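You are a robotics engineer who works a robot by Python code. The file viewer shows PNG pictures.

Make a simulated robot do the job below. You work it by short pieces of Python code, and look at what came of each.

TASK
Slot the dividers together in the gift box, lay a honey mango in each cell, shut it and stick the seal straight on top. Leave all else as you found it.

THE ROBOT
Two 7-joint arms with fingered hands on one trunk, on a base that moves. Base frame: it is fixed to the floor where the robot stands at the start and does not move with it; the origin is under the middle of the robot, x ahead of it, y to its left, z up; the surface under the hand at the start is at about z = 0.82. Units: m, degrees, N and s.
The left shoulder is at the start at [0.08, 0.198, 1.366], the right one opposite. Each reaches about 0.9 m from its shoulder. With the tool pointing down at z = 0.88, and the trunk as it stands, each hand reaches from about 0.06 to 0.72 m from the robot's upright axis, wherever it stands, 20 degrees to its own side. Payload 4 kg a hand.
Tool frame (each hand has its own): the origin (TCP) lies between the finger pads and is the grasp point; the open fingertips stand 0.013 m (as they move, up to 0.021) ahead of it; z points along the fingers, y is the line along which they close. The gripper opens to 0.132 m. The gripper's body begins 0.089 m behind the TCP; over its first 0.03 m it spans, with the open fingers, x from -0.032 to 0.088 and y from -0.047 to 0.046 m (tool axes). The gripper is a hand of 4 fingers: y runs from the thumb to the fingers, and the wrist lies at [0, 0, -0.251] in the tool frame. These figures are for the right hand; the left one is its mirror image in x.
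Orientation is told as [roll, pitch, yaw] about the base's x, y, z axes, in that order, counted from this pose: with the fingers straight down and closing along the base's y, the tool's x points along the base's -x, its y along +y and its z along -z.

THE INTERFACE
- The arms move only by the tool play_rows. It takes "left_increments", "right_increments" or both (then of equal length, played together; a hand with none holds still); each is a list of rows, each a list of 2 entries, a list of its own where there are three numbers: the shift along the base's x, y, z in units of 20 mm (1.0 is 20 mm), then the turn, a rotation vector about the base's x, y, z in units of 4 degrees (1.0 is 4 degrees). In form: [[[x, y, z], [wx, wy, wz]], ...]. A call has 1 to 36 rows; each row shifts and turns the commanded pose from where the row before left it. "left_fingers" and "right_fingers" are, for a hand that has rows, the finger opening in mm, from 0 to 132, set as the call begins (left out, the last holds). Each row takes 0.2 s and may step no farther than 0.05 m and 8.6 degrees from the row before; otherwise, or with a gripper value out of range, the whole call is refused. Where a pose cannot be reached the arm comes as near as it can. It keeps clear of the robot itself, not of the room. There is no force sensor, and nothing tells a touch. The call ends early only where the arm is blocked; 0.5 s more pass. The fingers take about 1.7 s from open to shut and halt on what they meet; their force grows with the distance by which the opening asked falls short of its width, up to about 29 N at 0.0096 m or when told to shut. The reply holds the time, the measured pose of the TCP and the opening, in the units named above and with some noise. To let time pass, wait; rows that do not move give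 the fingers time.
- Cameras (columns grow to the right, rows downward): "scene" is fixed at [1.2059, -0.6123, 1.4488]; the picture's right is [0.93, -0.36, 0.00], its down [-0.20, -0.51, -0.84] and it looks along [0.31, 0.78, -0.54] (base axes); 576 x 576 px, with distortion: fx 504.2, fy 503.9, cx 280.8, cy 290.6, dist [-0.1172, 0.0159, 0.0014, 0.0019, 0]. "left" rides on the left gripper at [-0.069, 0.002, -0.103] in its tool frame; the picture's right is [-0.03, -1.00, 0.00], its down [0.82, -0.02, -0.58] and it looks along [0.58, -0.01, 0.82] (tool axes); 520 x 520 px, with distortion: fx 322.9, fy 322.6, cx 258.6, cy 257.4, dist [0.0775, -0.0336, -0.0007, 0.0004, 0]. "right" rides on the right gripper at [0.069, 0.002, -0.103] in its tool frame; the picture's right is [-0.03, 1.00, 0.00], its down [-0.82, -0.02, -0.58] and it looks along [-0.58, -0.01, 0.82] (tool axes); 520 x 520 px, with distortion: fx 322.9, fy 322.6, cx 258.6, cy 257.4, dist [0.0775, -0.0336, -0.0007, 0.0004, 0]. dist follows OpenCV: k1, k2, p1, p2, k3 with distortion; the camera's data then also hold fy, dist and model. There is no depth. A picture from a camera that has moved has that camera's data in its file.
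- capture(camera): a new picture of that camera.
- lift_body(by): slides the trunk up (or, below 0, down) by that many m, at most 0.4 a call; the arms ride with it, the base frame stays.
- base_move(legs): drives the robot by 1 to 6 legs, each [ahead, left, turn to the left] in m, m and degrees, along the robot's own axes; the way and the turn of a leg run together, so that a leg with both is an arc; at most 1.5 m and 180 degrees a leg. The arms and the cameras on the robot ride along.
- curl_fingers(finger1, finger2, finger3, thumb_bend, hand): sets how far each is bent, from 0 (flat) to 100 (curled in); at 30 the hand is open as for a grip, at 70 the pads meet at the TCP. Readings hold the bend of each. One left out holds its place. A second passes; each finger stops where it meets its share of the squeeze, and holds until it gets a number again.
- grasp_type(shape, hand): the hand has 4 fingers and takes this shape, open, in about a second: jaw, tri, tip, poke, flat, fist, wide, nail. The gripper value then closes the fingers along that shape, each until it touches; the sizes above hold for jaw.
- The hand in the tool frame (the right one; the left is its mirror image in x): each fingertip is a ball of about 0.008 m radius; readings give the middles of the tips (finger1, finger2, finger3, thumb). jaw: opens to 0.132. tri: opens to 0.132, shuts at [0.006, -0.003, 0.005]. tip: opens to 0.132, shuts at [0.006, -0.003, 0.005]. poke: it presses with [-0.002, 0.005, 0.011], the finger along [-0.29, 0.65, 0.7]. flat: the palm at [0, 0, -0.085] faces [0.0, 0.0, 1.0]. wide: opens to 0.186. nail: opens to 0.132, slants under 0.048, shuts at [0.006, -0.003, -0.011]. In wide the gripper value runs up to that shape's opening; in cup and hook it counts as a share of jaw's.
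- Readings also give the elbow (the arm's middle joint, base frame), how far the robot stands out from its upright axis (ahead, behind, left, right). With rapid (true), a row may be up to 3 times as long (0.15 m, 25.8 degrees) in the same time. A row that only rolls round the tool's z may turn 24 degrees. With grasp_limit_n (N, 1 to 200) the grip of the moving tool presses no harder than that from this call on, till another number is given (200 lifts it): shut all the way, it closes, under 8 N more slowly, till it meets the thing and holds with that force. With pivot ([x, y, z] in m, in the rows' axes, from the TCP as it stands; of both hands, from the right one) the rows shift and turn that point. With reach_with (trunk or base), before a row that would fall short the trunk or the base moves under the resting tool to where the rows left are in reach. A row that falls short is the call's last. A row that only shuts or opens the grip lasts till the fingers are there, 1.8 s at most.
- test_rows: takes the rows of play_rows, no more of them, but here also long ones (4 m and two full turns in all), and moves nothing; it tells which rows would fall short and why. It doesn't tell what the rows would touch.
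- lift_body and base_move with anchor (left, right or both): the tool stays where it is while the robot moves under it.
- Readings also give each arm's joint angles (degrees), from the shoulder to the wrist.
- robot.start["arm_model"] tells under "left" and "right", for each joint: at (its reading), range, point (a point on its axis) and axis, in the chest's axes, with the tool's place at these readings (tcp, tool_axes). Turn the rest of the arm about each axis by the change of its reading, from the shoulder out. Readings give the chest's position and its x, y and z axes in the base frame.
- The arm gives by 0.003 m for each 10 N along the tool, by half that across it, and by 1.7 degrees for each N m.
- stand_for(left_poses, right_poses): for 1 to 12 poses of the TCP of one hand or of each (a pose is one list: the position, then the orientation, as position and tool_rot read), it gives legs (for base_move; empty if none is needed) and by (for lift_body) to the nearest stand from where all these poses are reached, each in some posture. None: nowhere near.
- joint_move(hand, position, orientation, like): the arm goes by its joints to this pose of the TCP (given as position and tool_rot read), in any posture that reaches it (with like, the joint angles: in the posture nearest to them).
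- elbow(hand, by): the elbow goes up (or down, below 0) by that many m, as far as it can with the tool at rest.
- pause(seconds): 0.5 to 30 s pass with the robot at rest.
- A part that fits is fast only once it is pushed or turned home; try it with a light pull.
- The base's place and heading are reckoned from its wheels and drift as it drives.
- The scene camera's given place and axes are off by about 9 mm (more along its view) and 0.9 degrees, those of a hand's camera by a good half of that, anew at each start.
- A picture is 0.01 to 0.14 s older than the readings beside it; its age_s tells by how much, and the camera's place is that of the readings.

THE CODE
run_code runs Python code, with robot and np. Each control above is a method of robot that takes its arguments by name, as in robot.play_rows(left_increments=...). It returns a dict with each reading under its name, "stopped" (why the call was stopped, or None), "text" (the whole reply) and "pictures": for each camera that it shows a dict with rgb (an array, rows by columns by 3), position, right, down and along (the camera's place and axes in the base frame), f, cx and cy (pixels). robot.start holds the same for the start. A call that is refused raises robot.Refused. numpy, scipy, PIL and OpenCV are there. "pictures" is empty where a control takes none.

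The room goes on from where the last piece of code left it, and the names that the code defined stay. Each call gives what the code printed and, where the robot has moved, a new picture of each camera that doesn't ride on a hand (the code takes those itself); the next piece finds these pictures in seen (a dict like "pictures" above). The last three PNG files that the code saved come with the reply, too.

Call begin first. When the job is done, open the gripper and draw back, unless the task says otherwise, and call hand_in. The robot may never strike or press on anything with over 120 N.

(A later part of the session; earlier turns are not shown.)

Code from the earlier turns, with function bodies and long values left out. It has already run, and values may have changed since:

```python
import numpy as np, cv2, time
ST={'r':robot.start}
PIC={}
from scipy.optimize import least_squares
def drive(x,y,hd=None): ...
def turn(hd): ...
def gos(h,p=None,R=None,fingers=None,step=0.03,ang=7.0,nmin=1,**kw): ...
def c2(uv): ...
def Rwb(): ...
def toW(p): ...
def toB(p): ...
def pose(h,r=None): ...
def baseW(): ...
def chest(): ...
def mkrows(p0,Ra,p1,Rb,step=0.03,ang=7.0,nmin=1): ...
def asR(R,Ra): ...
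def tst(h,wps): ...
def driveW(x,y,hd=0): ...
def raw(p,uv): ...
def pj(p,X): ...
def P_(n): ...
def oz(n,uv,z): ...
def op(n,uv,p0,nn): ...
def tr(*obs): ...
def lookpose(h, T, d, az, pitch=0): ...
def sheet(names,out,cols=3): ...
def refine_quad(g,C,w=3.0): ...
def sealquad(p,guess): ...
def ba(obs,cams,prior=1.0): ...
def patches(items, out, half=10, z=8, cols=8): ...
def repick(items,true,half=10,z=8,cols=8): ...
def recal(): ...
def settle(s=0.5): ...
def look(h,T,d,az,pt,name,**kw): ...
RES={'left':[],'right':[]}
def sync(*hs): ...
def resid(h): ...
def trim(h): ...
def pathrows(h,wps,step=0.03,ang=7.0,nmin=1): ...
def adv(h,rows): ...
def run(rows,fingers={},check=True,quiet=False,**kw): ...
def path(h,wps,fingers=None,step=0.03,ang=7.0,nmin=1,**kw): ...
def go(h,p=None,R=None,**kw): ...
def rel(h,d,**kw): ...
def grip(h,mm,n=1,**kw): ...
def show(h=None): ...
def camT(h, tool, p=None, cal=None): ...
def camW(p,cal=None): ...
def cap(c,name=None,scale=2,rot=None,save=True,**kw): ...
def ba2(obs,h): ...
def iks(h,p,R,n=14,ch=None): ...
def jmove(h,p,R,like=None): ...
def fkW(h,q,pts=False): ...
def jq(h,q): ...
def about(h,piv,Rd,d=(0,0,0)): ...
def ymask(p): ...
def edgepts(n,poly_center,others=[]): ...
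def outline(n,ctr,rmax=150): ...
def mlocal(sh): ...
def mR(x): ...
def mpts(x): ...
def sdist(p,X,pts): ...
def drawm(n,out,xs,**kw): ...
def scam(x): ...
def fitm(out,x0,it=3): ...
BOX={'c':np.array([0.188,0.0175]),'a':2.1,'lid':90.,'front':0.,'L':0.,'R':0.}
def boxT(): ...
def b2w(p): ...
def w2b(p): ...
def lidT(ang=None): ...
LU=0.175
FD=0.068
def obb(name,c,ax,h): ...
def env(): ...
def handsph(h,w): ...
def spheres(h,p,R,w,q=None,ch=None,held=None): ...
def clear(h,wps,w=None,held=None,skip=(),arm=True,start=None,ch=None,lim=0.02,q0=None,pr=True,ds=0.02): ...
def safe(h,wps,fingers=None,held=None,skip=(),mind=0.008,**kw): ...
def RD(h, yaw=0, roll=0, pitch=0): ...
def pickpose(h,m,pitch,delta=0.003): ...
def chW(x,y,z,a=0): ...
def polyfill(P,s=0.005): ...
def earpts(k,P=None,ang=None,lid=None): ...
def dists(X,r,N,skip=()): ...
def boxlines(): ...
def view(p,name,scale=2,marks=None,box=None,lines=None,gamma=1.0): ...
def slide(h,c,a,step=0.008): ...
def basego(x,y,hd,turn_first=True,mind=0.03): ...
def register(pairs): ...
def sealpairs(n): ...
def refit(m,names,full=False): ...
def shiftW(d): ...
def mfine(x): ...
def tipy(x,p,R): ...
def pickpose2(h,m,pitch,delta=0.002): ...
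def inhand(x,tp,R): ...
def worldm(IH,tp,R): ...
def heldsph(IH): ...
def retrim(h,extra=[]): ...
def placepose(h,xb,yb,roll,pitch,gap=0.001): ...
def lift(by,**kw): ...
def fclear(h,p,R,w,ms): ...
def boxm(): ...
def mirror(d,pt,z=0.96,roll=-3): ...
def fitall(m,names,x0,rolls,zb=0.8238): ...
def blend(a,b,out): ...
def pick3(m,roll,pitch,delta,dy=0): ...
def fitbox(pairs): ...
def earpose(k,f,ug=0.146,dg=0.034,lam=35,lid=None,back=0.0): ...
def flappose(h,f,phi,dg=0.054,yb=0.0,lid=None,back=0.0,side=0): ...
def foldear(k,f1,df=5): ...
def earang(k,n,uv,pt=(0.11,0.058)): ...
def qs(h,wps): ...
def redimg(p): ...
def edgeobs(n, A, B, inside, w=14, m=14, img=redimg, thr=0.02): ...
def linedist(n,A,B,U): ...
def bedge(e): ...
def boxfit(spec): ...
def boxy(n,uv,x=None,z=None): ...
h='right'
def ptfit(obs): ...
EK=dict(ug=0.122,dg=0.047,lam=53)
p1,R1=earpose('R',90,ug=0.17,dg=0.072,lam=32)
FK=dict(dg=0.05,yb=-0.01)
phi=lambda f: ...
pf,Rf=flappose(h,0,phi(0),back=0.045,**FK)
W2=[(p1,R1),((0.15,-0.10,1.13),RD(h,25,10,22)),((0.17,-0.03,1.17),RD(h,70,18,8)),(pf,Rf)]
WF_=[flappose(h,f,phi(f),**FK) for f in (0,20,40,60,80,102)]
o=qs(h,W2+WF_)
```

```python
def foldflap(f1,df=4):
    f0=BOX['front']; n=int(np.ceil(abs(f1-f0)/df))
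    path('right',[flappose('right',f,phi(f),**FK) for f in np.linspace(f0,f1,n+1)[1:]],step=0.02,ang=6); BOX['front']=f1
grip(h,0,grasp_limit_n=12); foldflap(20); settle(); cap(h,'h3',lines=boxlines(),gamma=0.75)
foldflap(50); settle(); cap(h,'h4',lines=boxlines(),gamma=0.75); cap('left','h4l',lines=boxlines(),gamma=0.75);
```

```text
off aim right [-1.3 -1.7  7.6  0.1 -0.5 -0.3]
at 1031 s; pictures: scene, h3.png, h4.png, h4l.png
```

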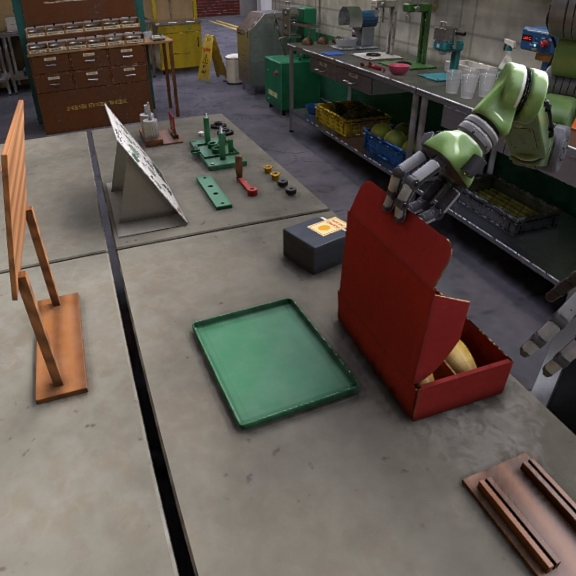

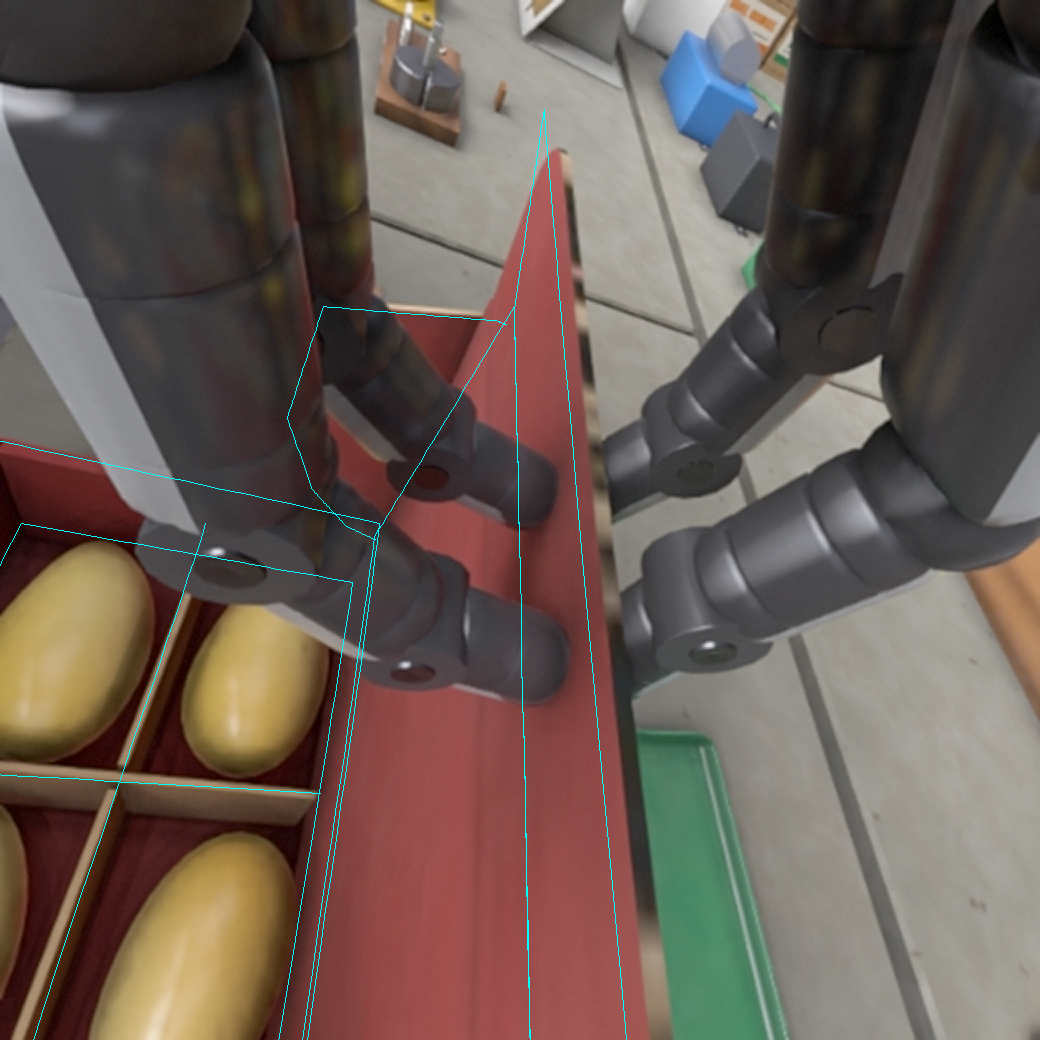

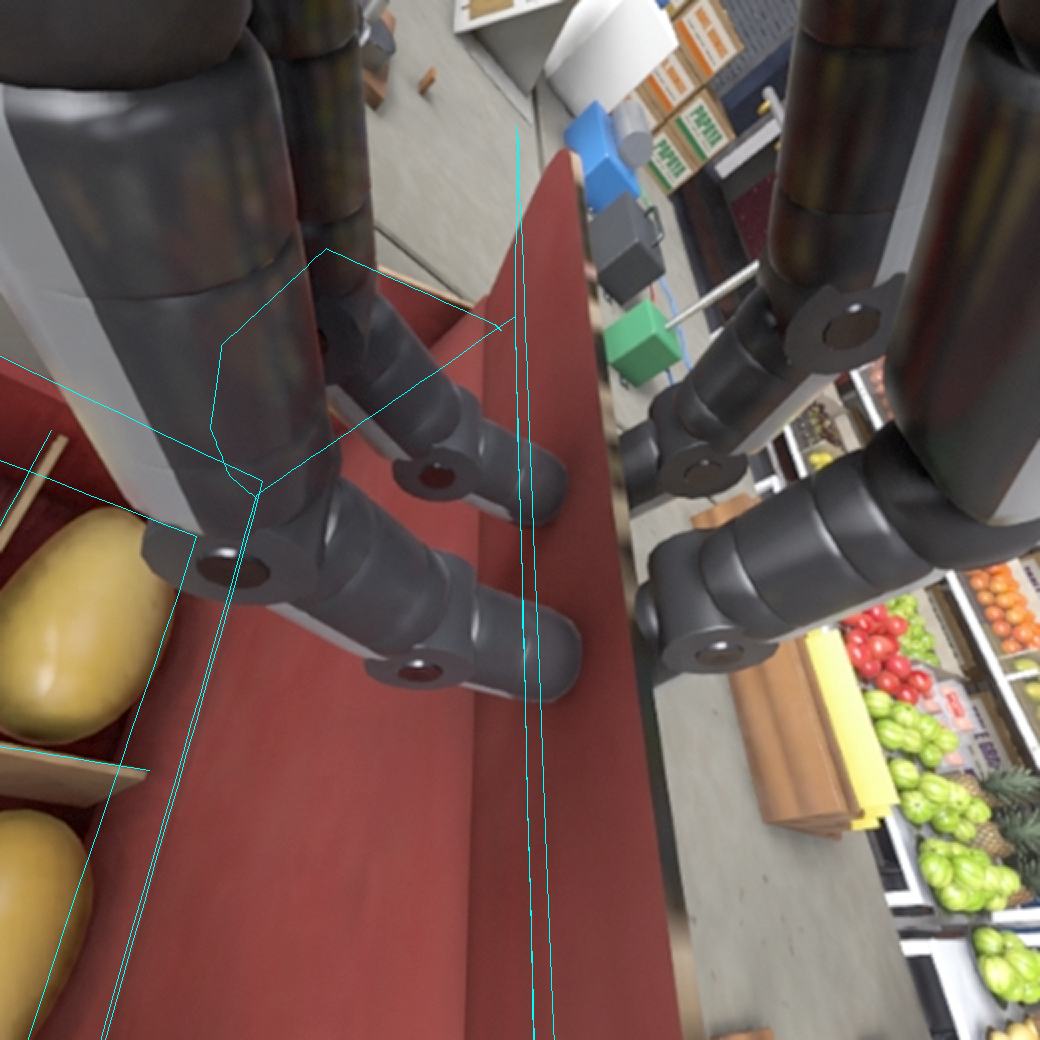

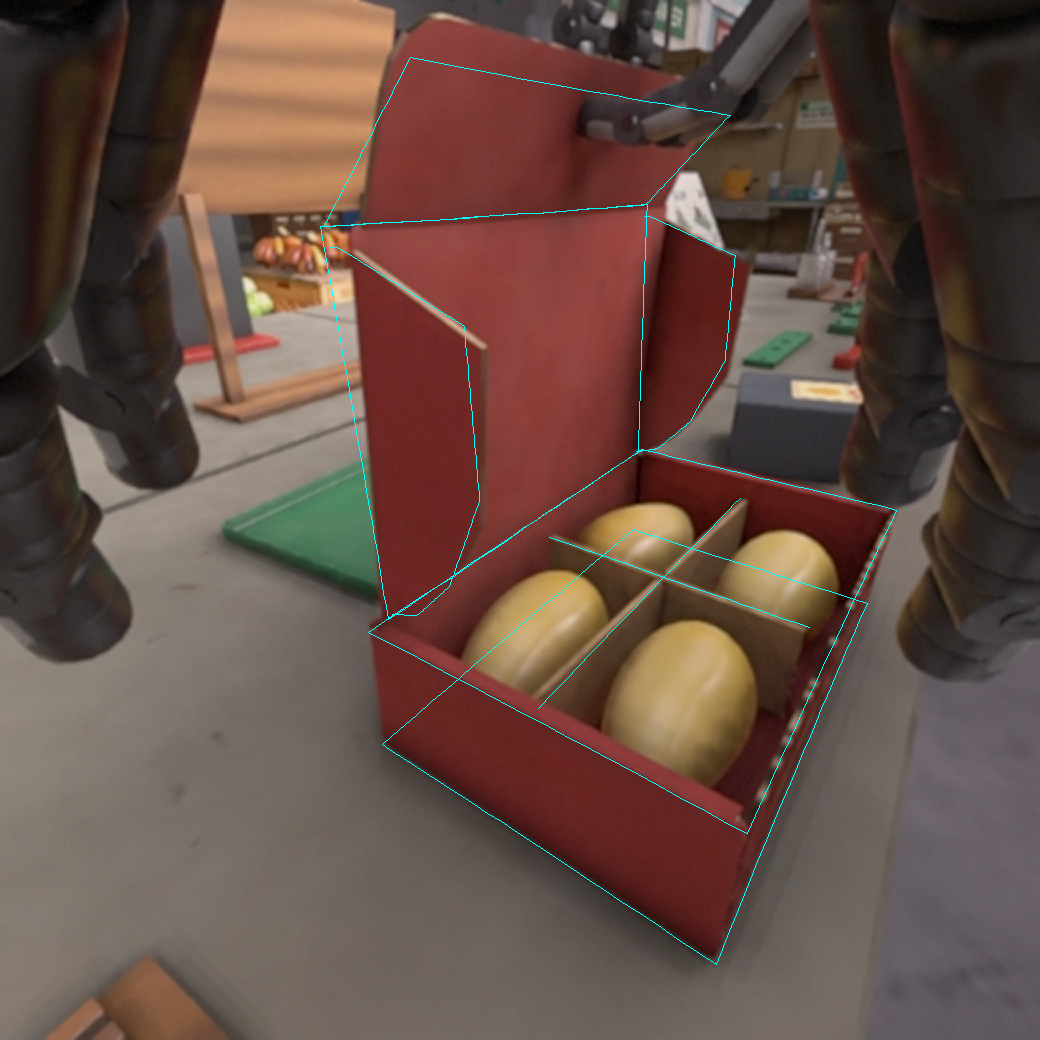

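```python
settle(1.0); show('right'); print(np.round(RES['right'][-3:],1), ST['r']['trunk travel left (down, up)'])
def lidpt(u,yb,lid): H,uu,y,n=lidT(lid); return H+uu*u+y*yb
def flappt(d,yb,lid,f): H,u,y,n=lidT(lid); a=np.radians(f); return H+u*LU+y*yb+(u*np.cos(a)-n*np.sin(a))*d
def fitlid(obs,x0=None):
    # obs: (picture, kind, coordinate, yb, pixel); yb None = anywhere along that line
    def f(v):
        r=[]
        for n,kind,c,yb,uv in obs:
            g=(lambda y:lidpt(c,y,v[0])) if kind=='lid' else (lambda y:flappt(c,y,v[0],v[1]))
            r+=list(linedist(n,g(-.1),g(.1),[uv])) if yb is None else list(pj(PIC[n],g(yb))[0]-uv)
        return np.array(r)
    s=least_squares(f,x0 or [BOX['lid'],BOX['front']]); print('lid, flap',np.round(s.x,1),'res',np.round(s.fun,1)); return s.x
v=fitlid([('h4l','lid',LU,0.1353,(350,226)),('h4l','lid',LU,-0.1353,(668,207)),('h4l','flap',FD,None,(520,38)),('h4l','flap',FD,None,(660,72)),('h4','lid',LU,None,(470,800)),('h4','flap',FD,None,(660,800))])
print(pose('right')[0]+pose('right')[1][:,2]*0.005, flappt(0.05,-0.01,*v))
```

```text
right [0.2038 0.0219 1.1155] [-47.2  -0.1  87.9] w 0.0012 bend [72.0, 72.0, 69.0, 69.0] res [-0.8 -1.7  7.2  0.1 -0.5 -0.3] q [-29.5, -10.3, 58.0, 77.7, 8.1, -100.4, -123.3]
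[[ 1.4 -1.9 -0.5 -0.1  0.  -0.1]
 [ 0.4 -0.7 -0.8  0.   0.1 -0.1]
 [-0.4 -0.6  0.7 -0.   0.  -0.2]] [-0.799, 0.041]
lid, flap [88.7 23. ] res [ 5.   2.1  1.4 -2.3 -5.7 -3.2 -5.7  0.5]
[0.2075 0.0218 1.1121] [0.2068 0.0235 1.116 ]
at 1032 s; pictures: scene
```

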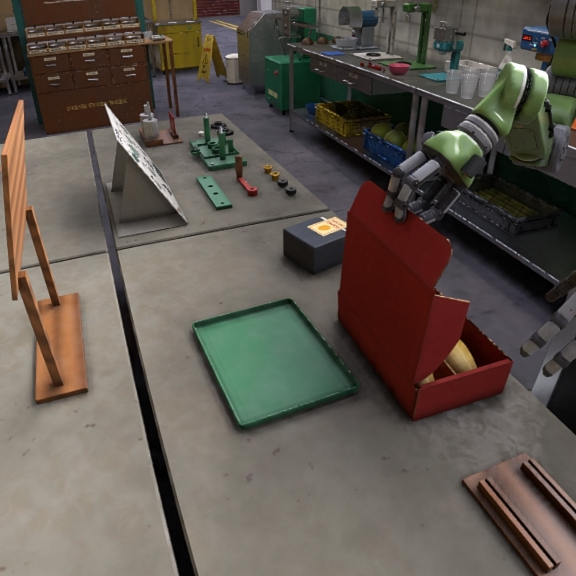

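```python
foldflap(65,df=2.5); settle(); show('right'); cap(h,'h5',lines=boxlines(),gamma=0.75); cap('left','h5l',lines=boxlines(),gamma=0.75);
```

```text
off aim right [-1.8 -0.9  3.9 -0.  -0.5 -0.2]
right [0.1945 0.0229 1.1005] [-58.5   0.   88.1] w 0.0009 bend [71.0, 71.0, 70.0, 69.0] res [-1.7 -0.9  3.4 -0.  -0.5 -0.1] q [-32.8, -17.3, 51.6, 85.8, -7.5, -83.0, -124.1]
at 1034 s; pictures: scene, h5.png, h5l.png
```

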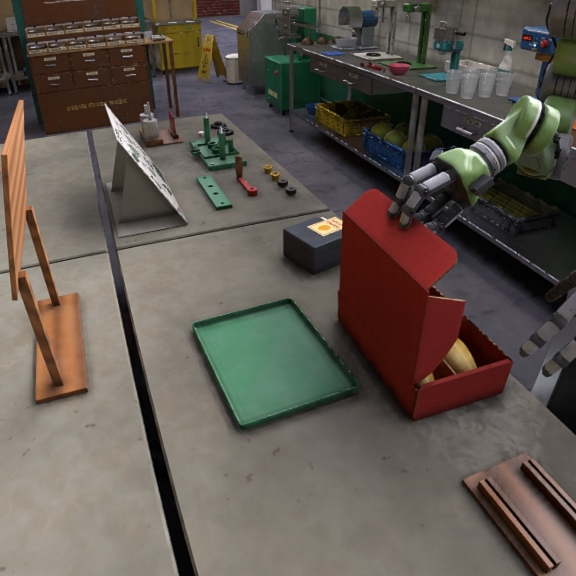

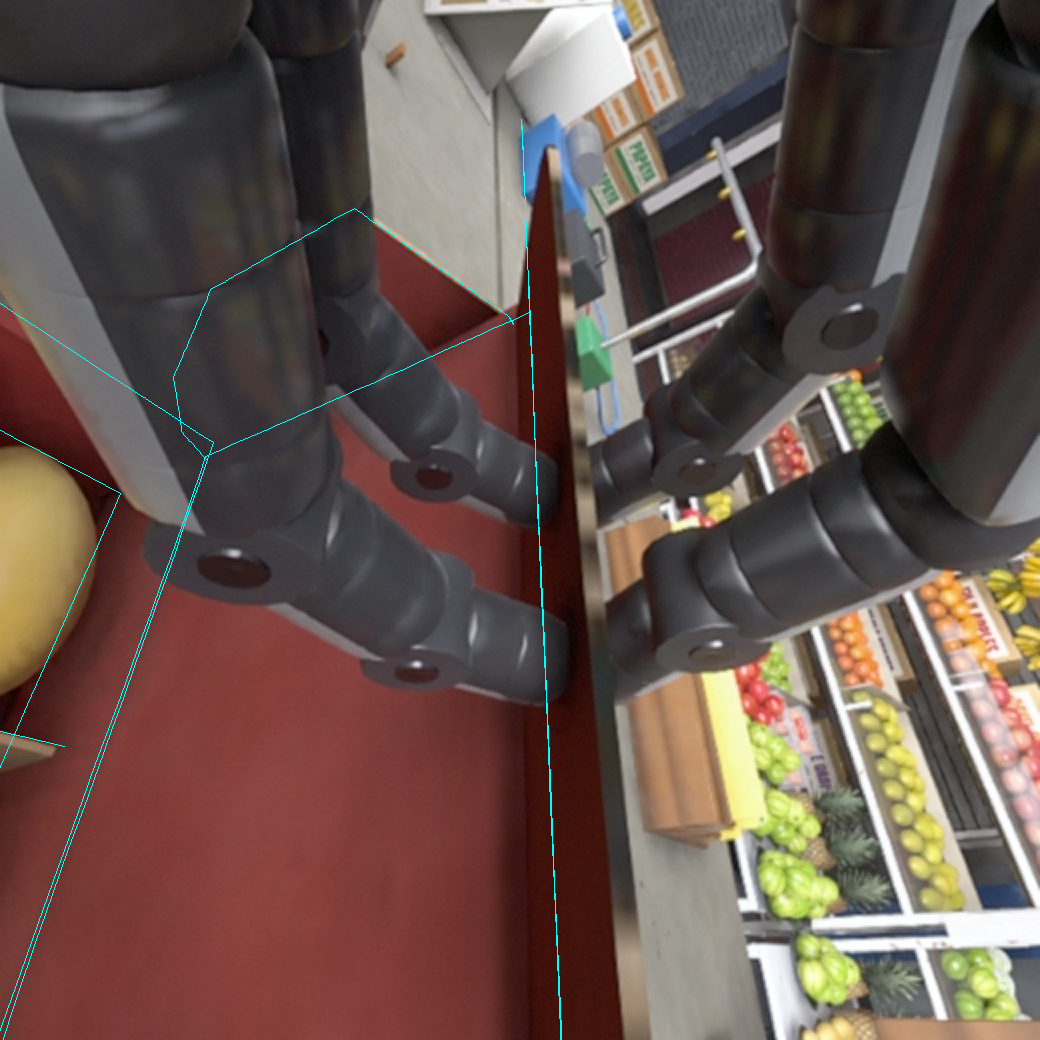

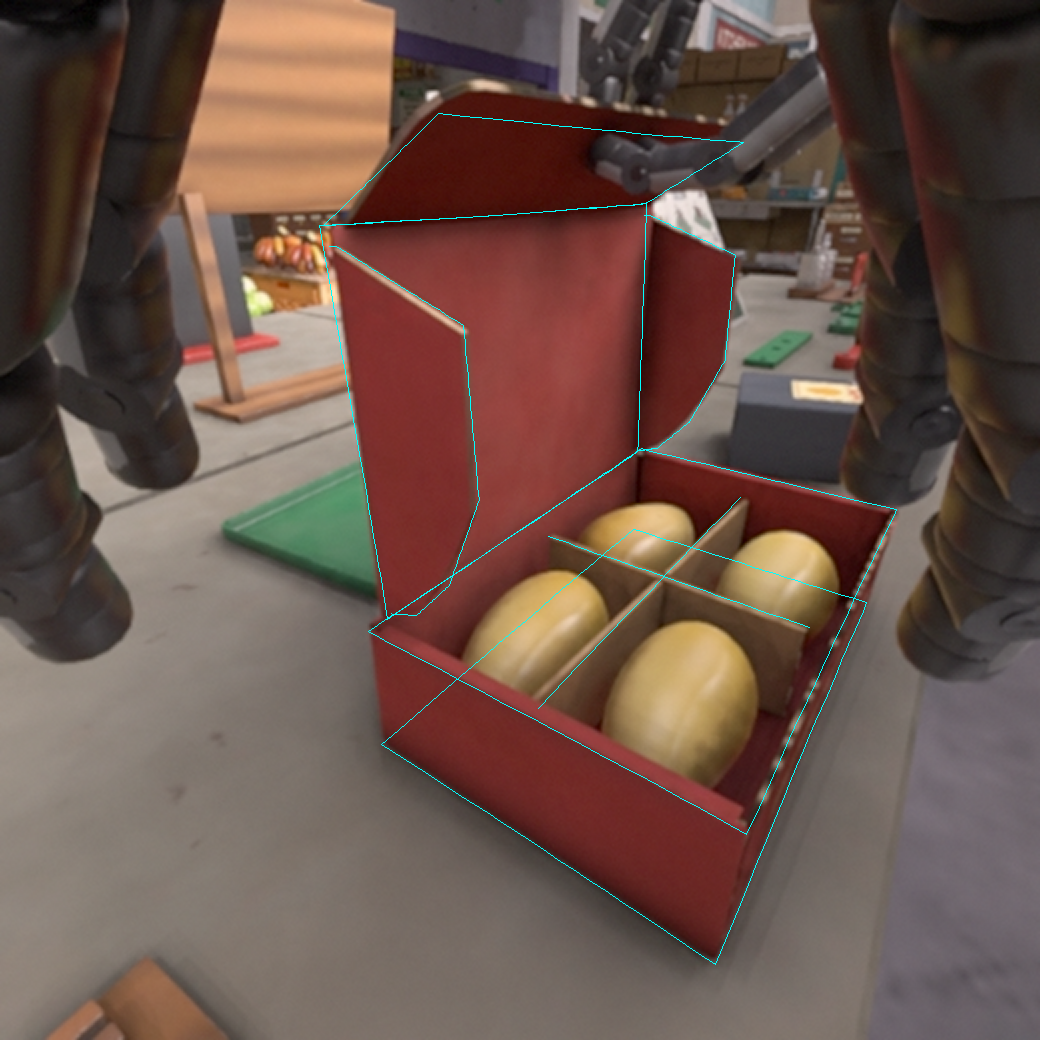

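```python
import inspect
show()
cap('scene','s0'); cap('left','l0',lines=boxlines()); cap('right','r0')
```

```text
left [0.0978 0.2615 1.0334] [ -0.1  26.  122.1] w 0.1316 bend [30.0, 30.0, 30.0, 30.0] res [-2.2  1.5  3.4  0.  -0.1  0.1] q [18.9, -27.0, 83.2, 56.1, 74.2, -131.4, -110.8]
right [0.1945 0.0229 1.1005] [-58.5   0.   88.1] w 0.0009 bend [71.0, 71.0, 70.0, 69.0] res [-1.7 -0.9  3.4 -0.  -0.5 -0.1] q [-32.8, -17.3, 51.6, 85.8, -7.5, -83.0, -124.1]
baseW [-0.3971  0.0315  0.3671] trunk [-0.799, 0.041] t 1034.4
at 1034 s; pictures: s0.png, l0.png, r0.png
```

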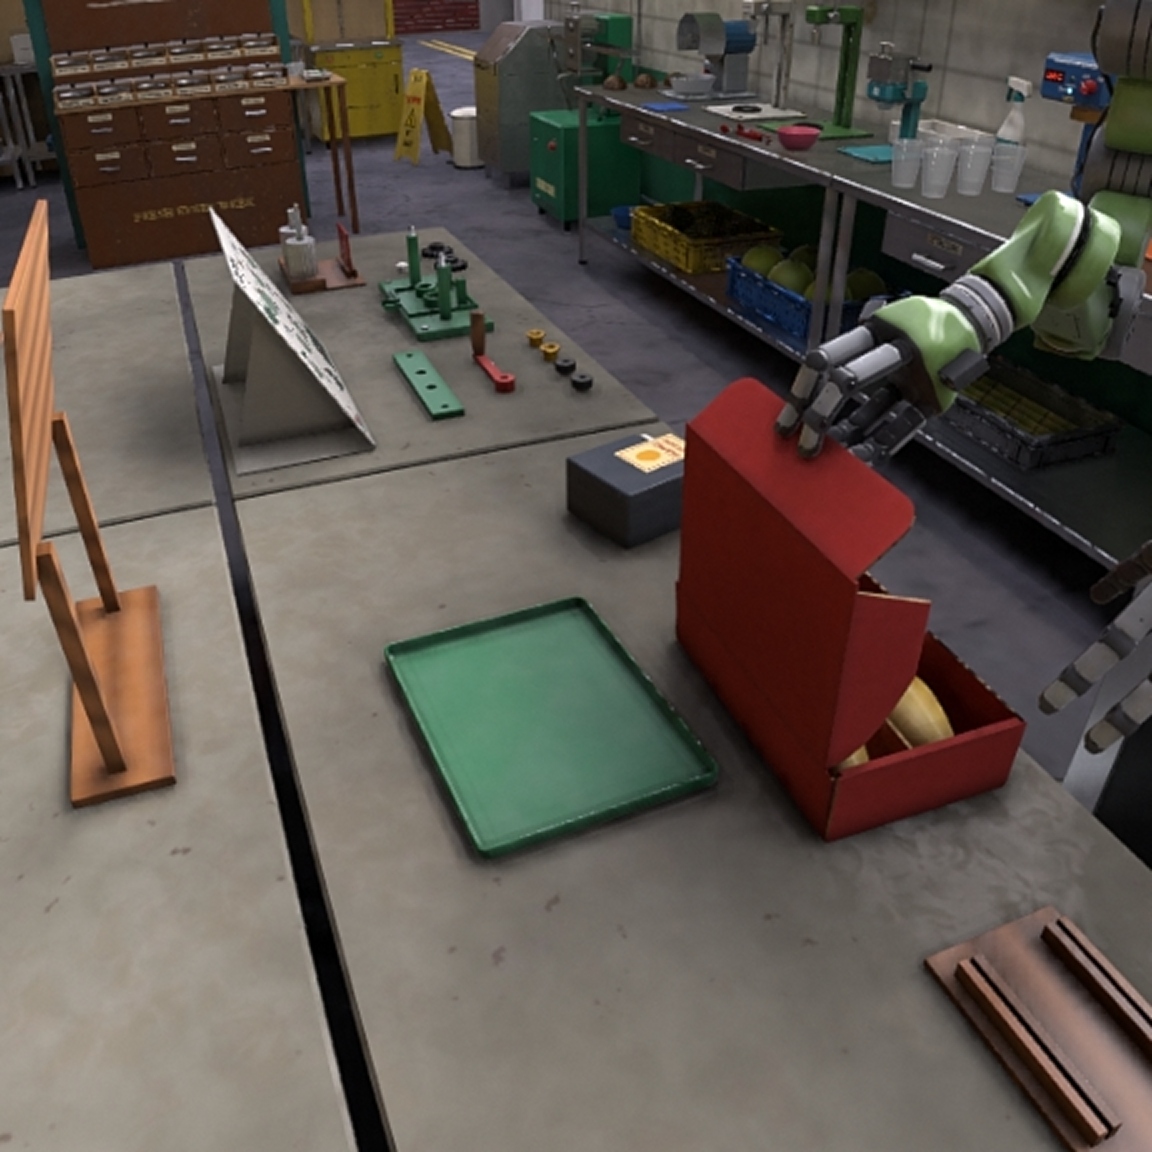

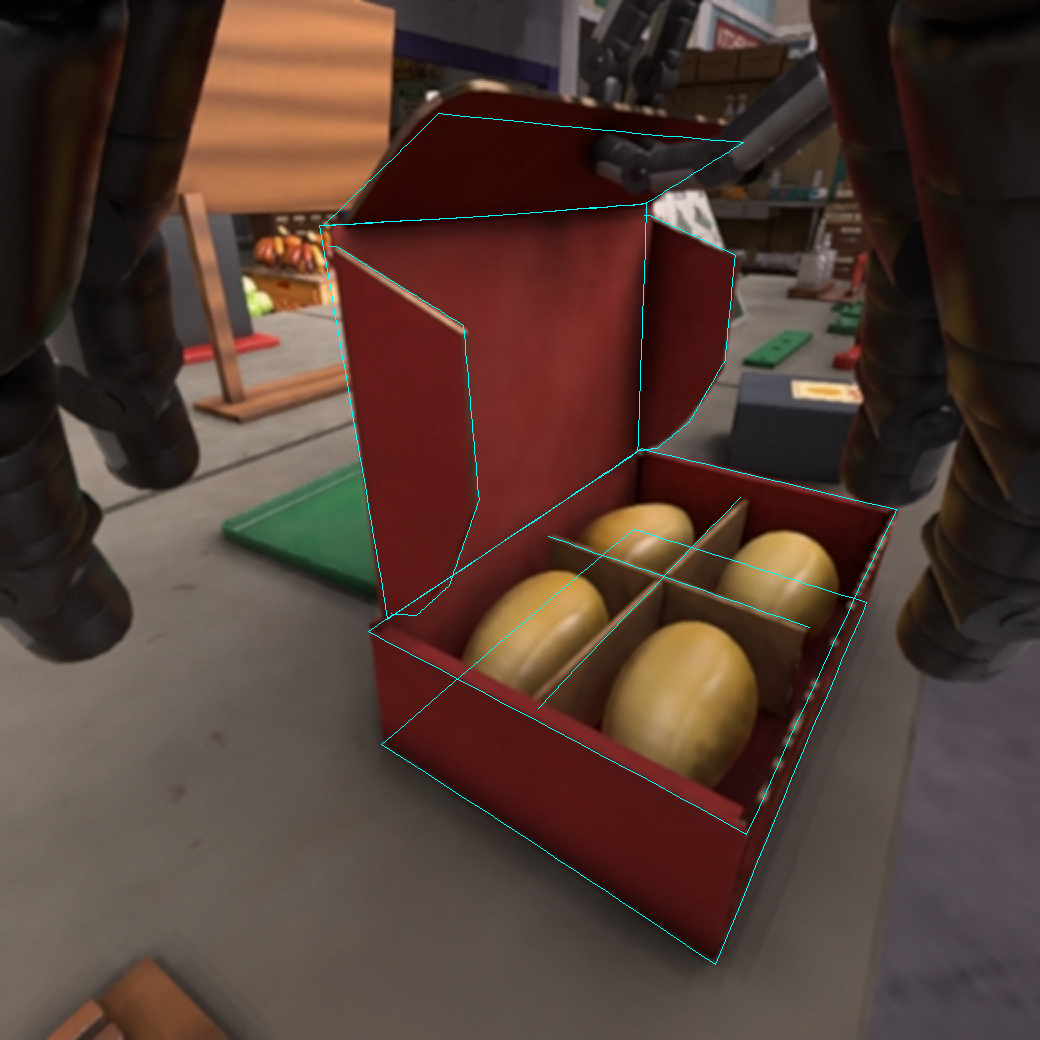

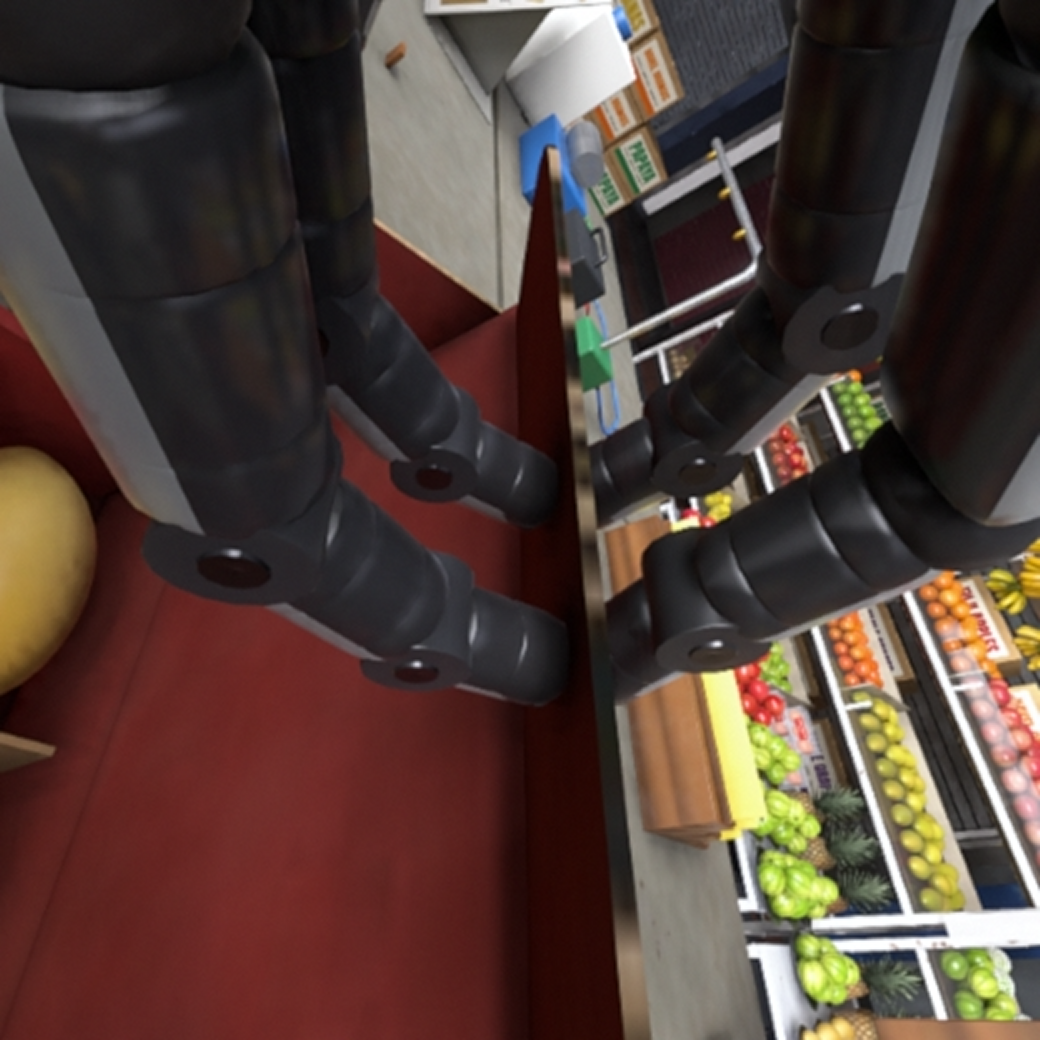

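```python
foldflap(88,4); show()
cap('scene','s1',lines=boxlines(),box=(600,280,1100,880)); cap('left','l1',lines=boxlines()); cap('right','r1')
```

```text
left [0.098  0.2616 1.0332] [ -0.1  26.  122.1] w 0.1316 bend [30.0, 30.0, 30.0, 30.0] res [-2.   1.6  3.2  0.  -0.1  0.1] q [18.9, -27.0, 83.2, 56.1, 74.2, -131.4, -110.8]
right [0.19   0.0238 1.0777] [-75.4  -0.4  88. ] w 0.0003 bend [71.0, 71.0, 70.0, 69.0] res [ 0.5 -0.3  1.   0.4  0.  -0.2] q [-36.3, -21.0, 39.1, 89.4, -36.7, -58.2, -112.9]
baseW [-0.3971  0.0315  0.3671] trunk [-0.799, 0.041] t 1035.8
at 1036 s; pictures: scene, s1.png, l1.png, r1.png
```

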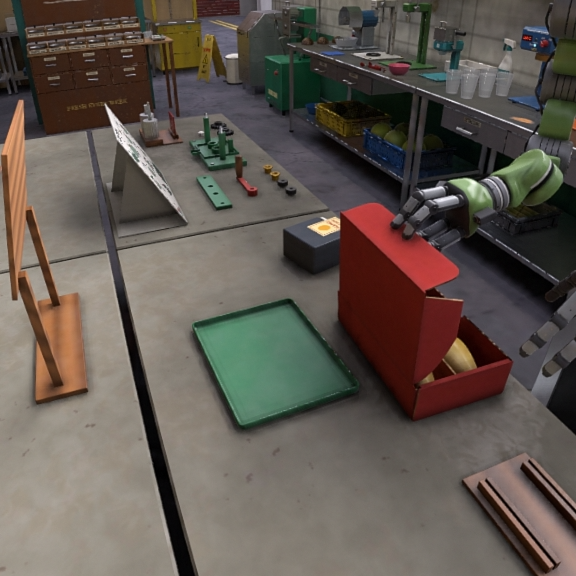

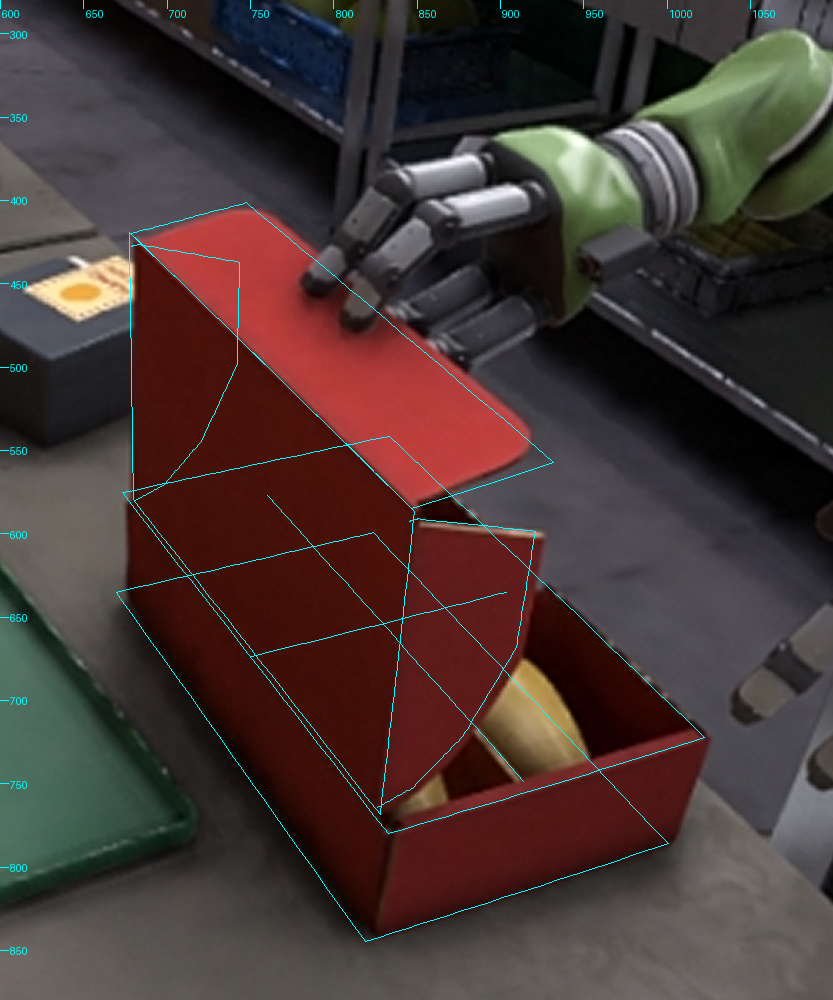

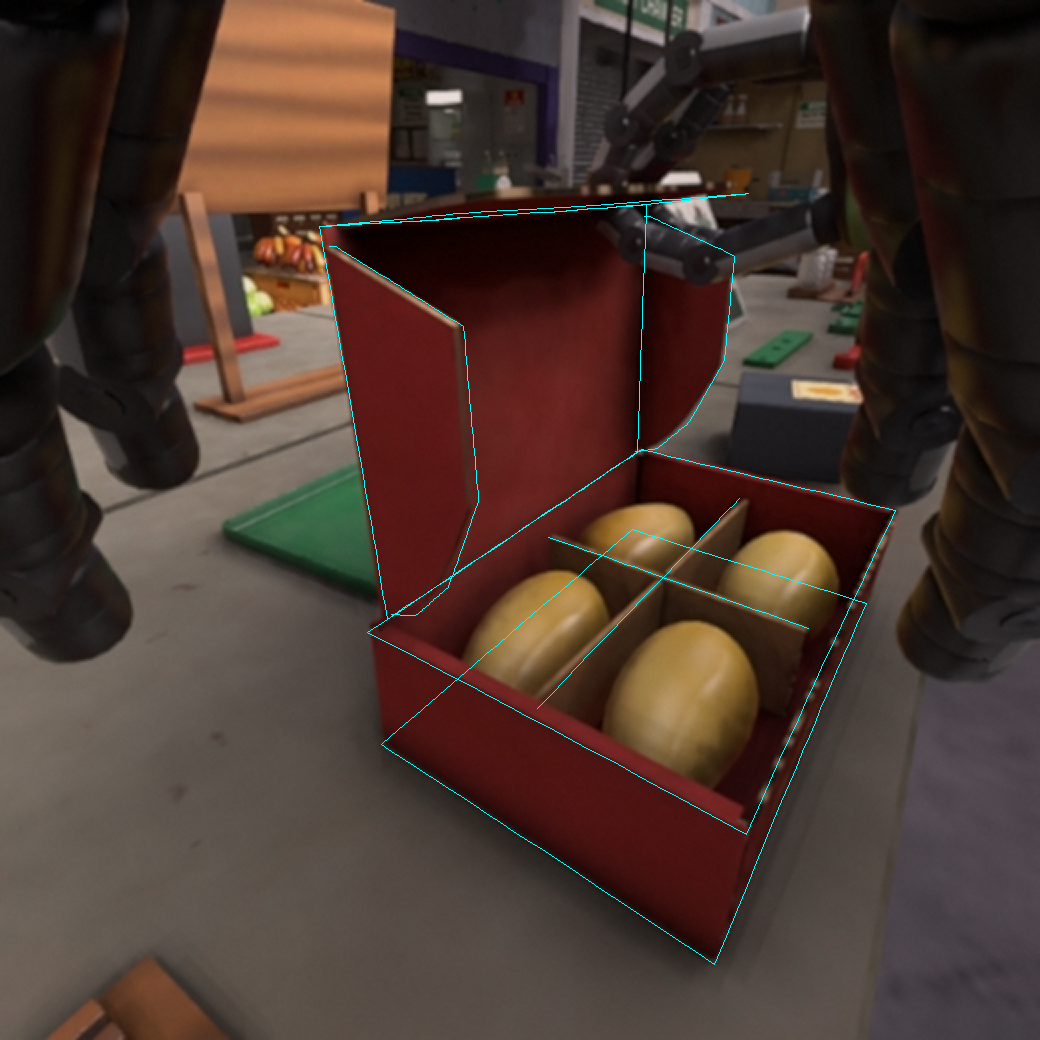

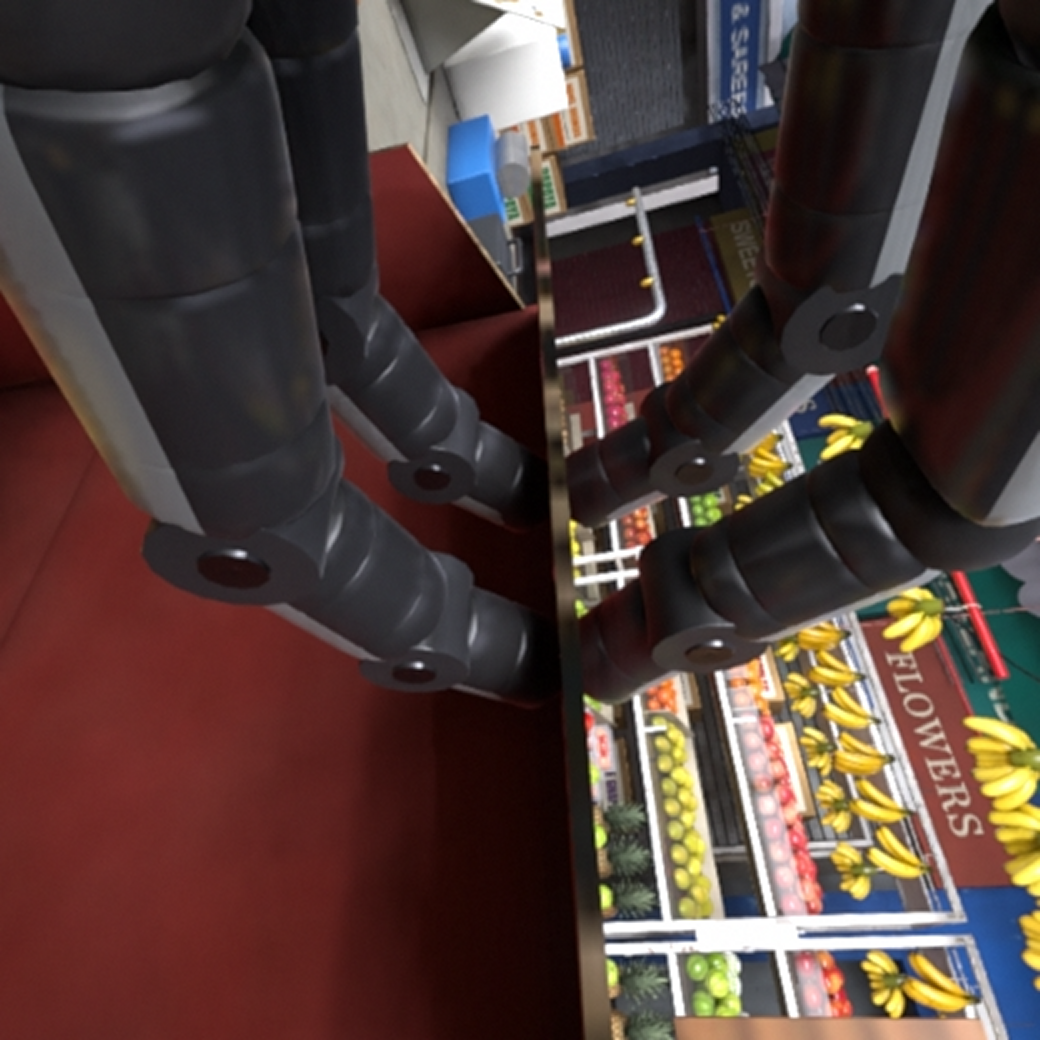

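```python
foldflap(102,3); show()
cap('scene','s1',lines=boxlines(),box=(600,280,1100,880)); cap('left','l1',lines=boxlines(),box=(280,100,860,500)); cap('right','r1')
```

```text
left [0.0982 0.2617 1.0331] [ -0.1  26.  122.1] w 0.1316 bend [30.0, 30.0, 30.0, 30.0] res [-1.8  1.7  3.1  0.  -0.1  0.1] q [18.9, -27.0, 83.2, 56.1, 74.2, -131.4, -110.8]
right [0.1893 0.0235 1.0657] [-86.5  -0.3  88. ] w 0.0004 bend [71.0, 71.0, 70.0, 69.0] res [-0.2 -0.6  2.1  0.3 -0.5 -0.2] q [-37.2, -17.7, 28.4, 87.8, -62.3, -47.9, -94.1]
baseW [-0.3971  0.0315  0.3671] trunk [-0.799, 0.041] t 1037.2
at 1037 s; pictures: scene, s1.png, l1.png, r1.png
```

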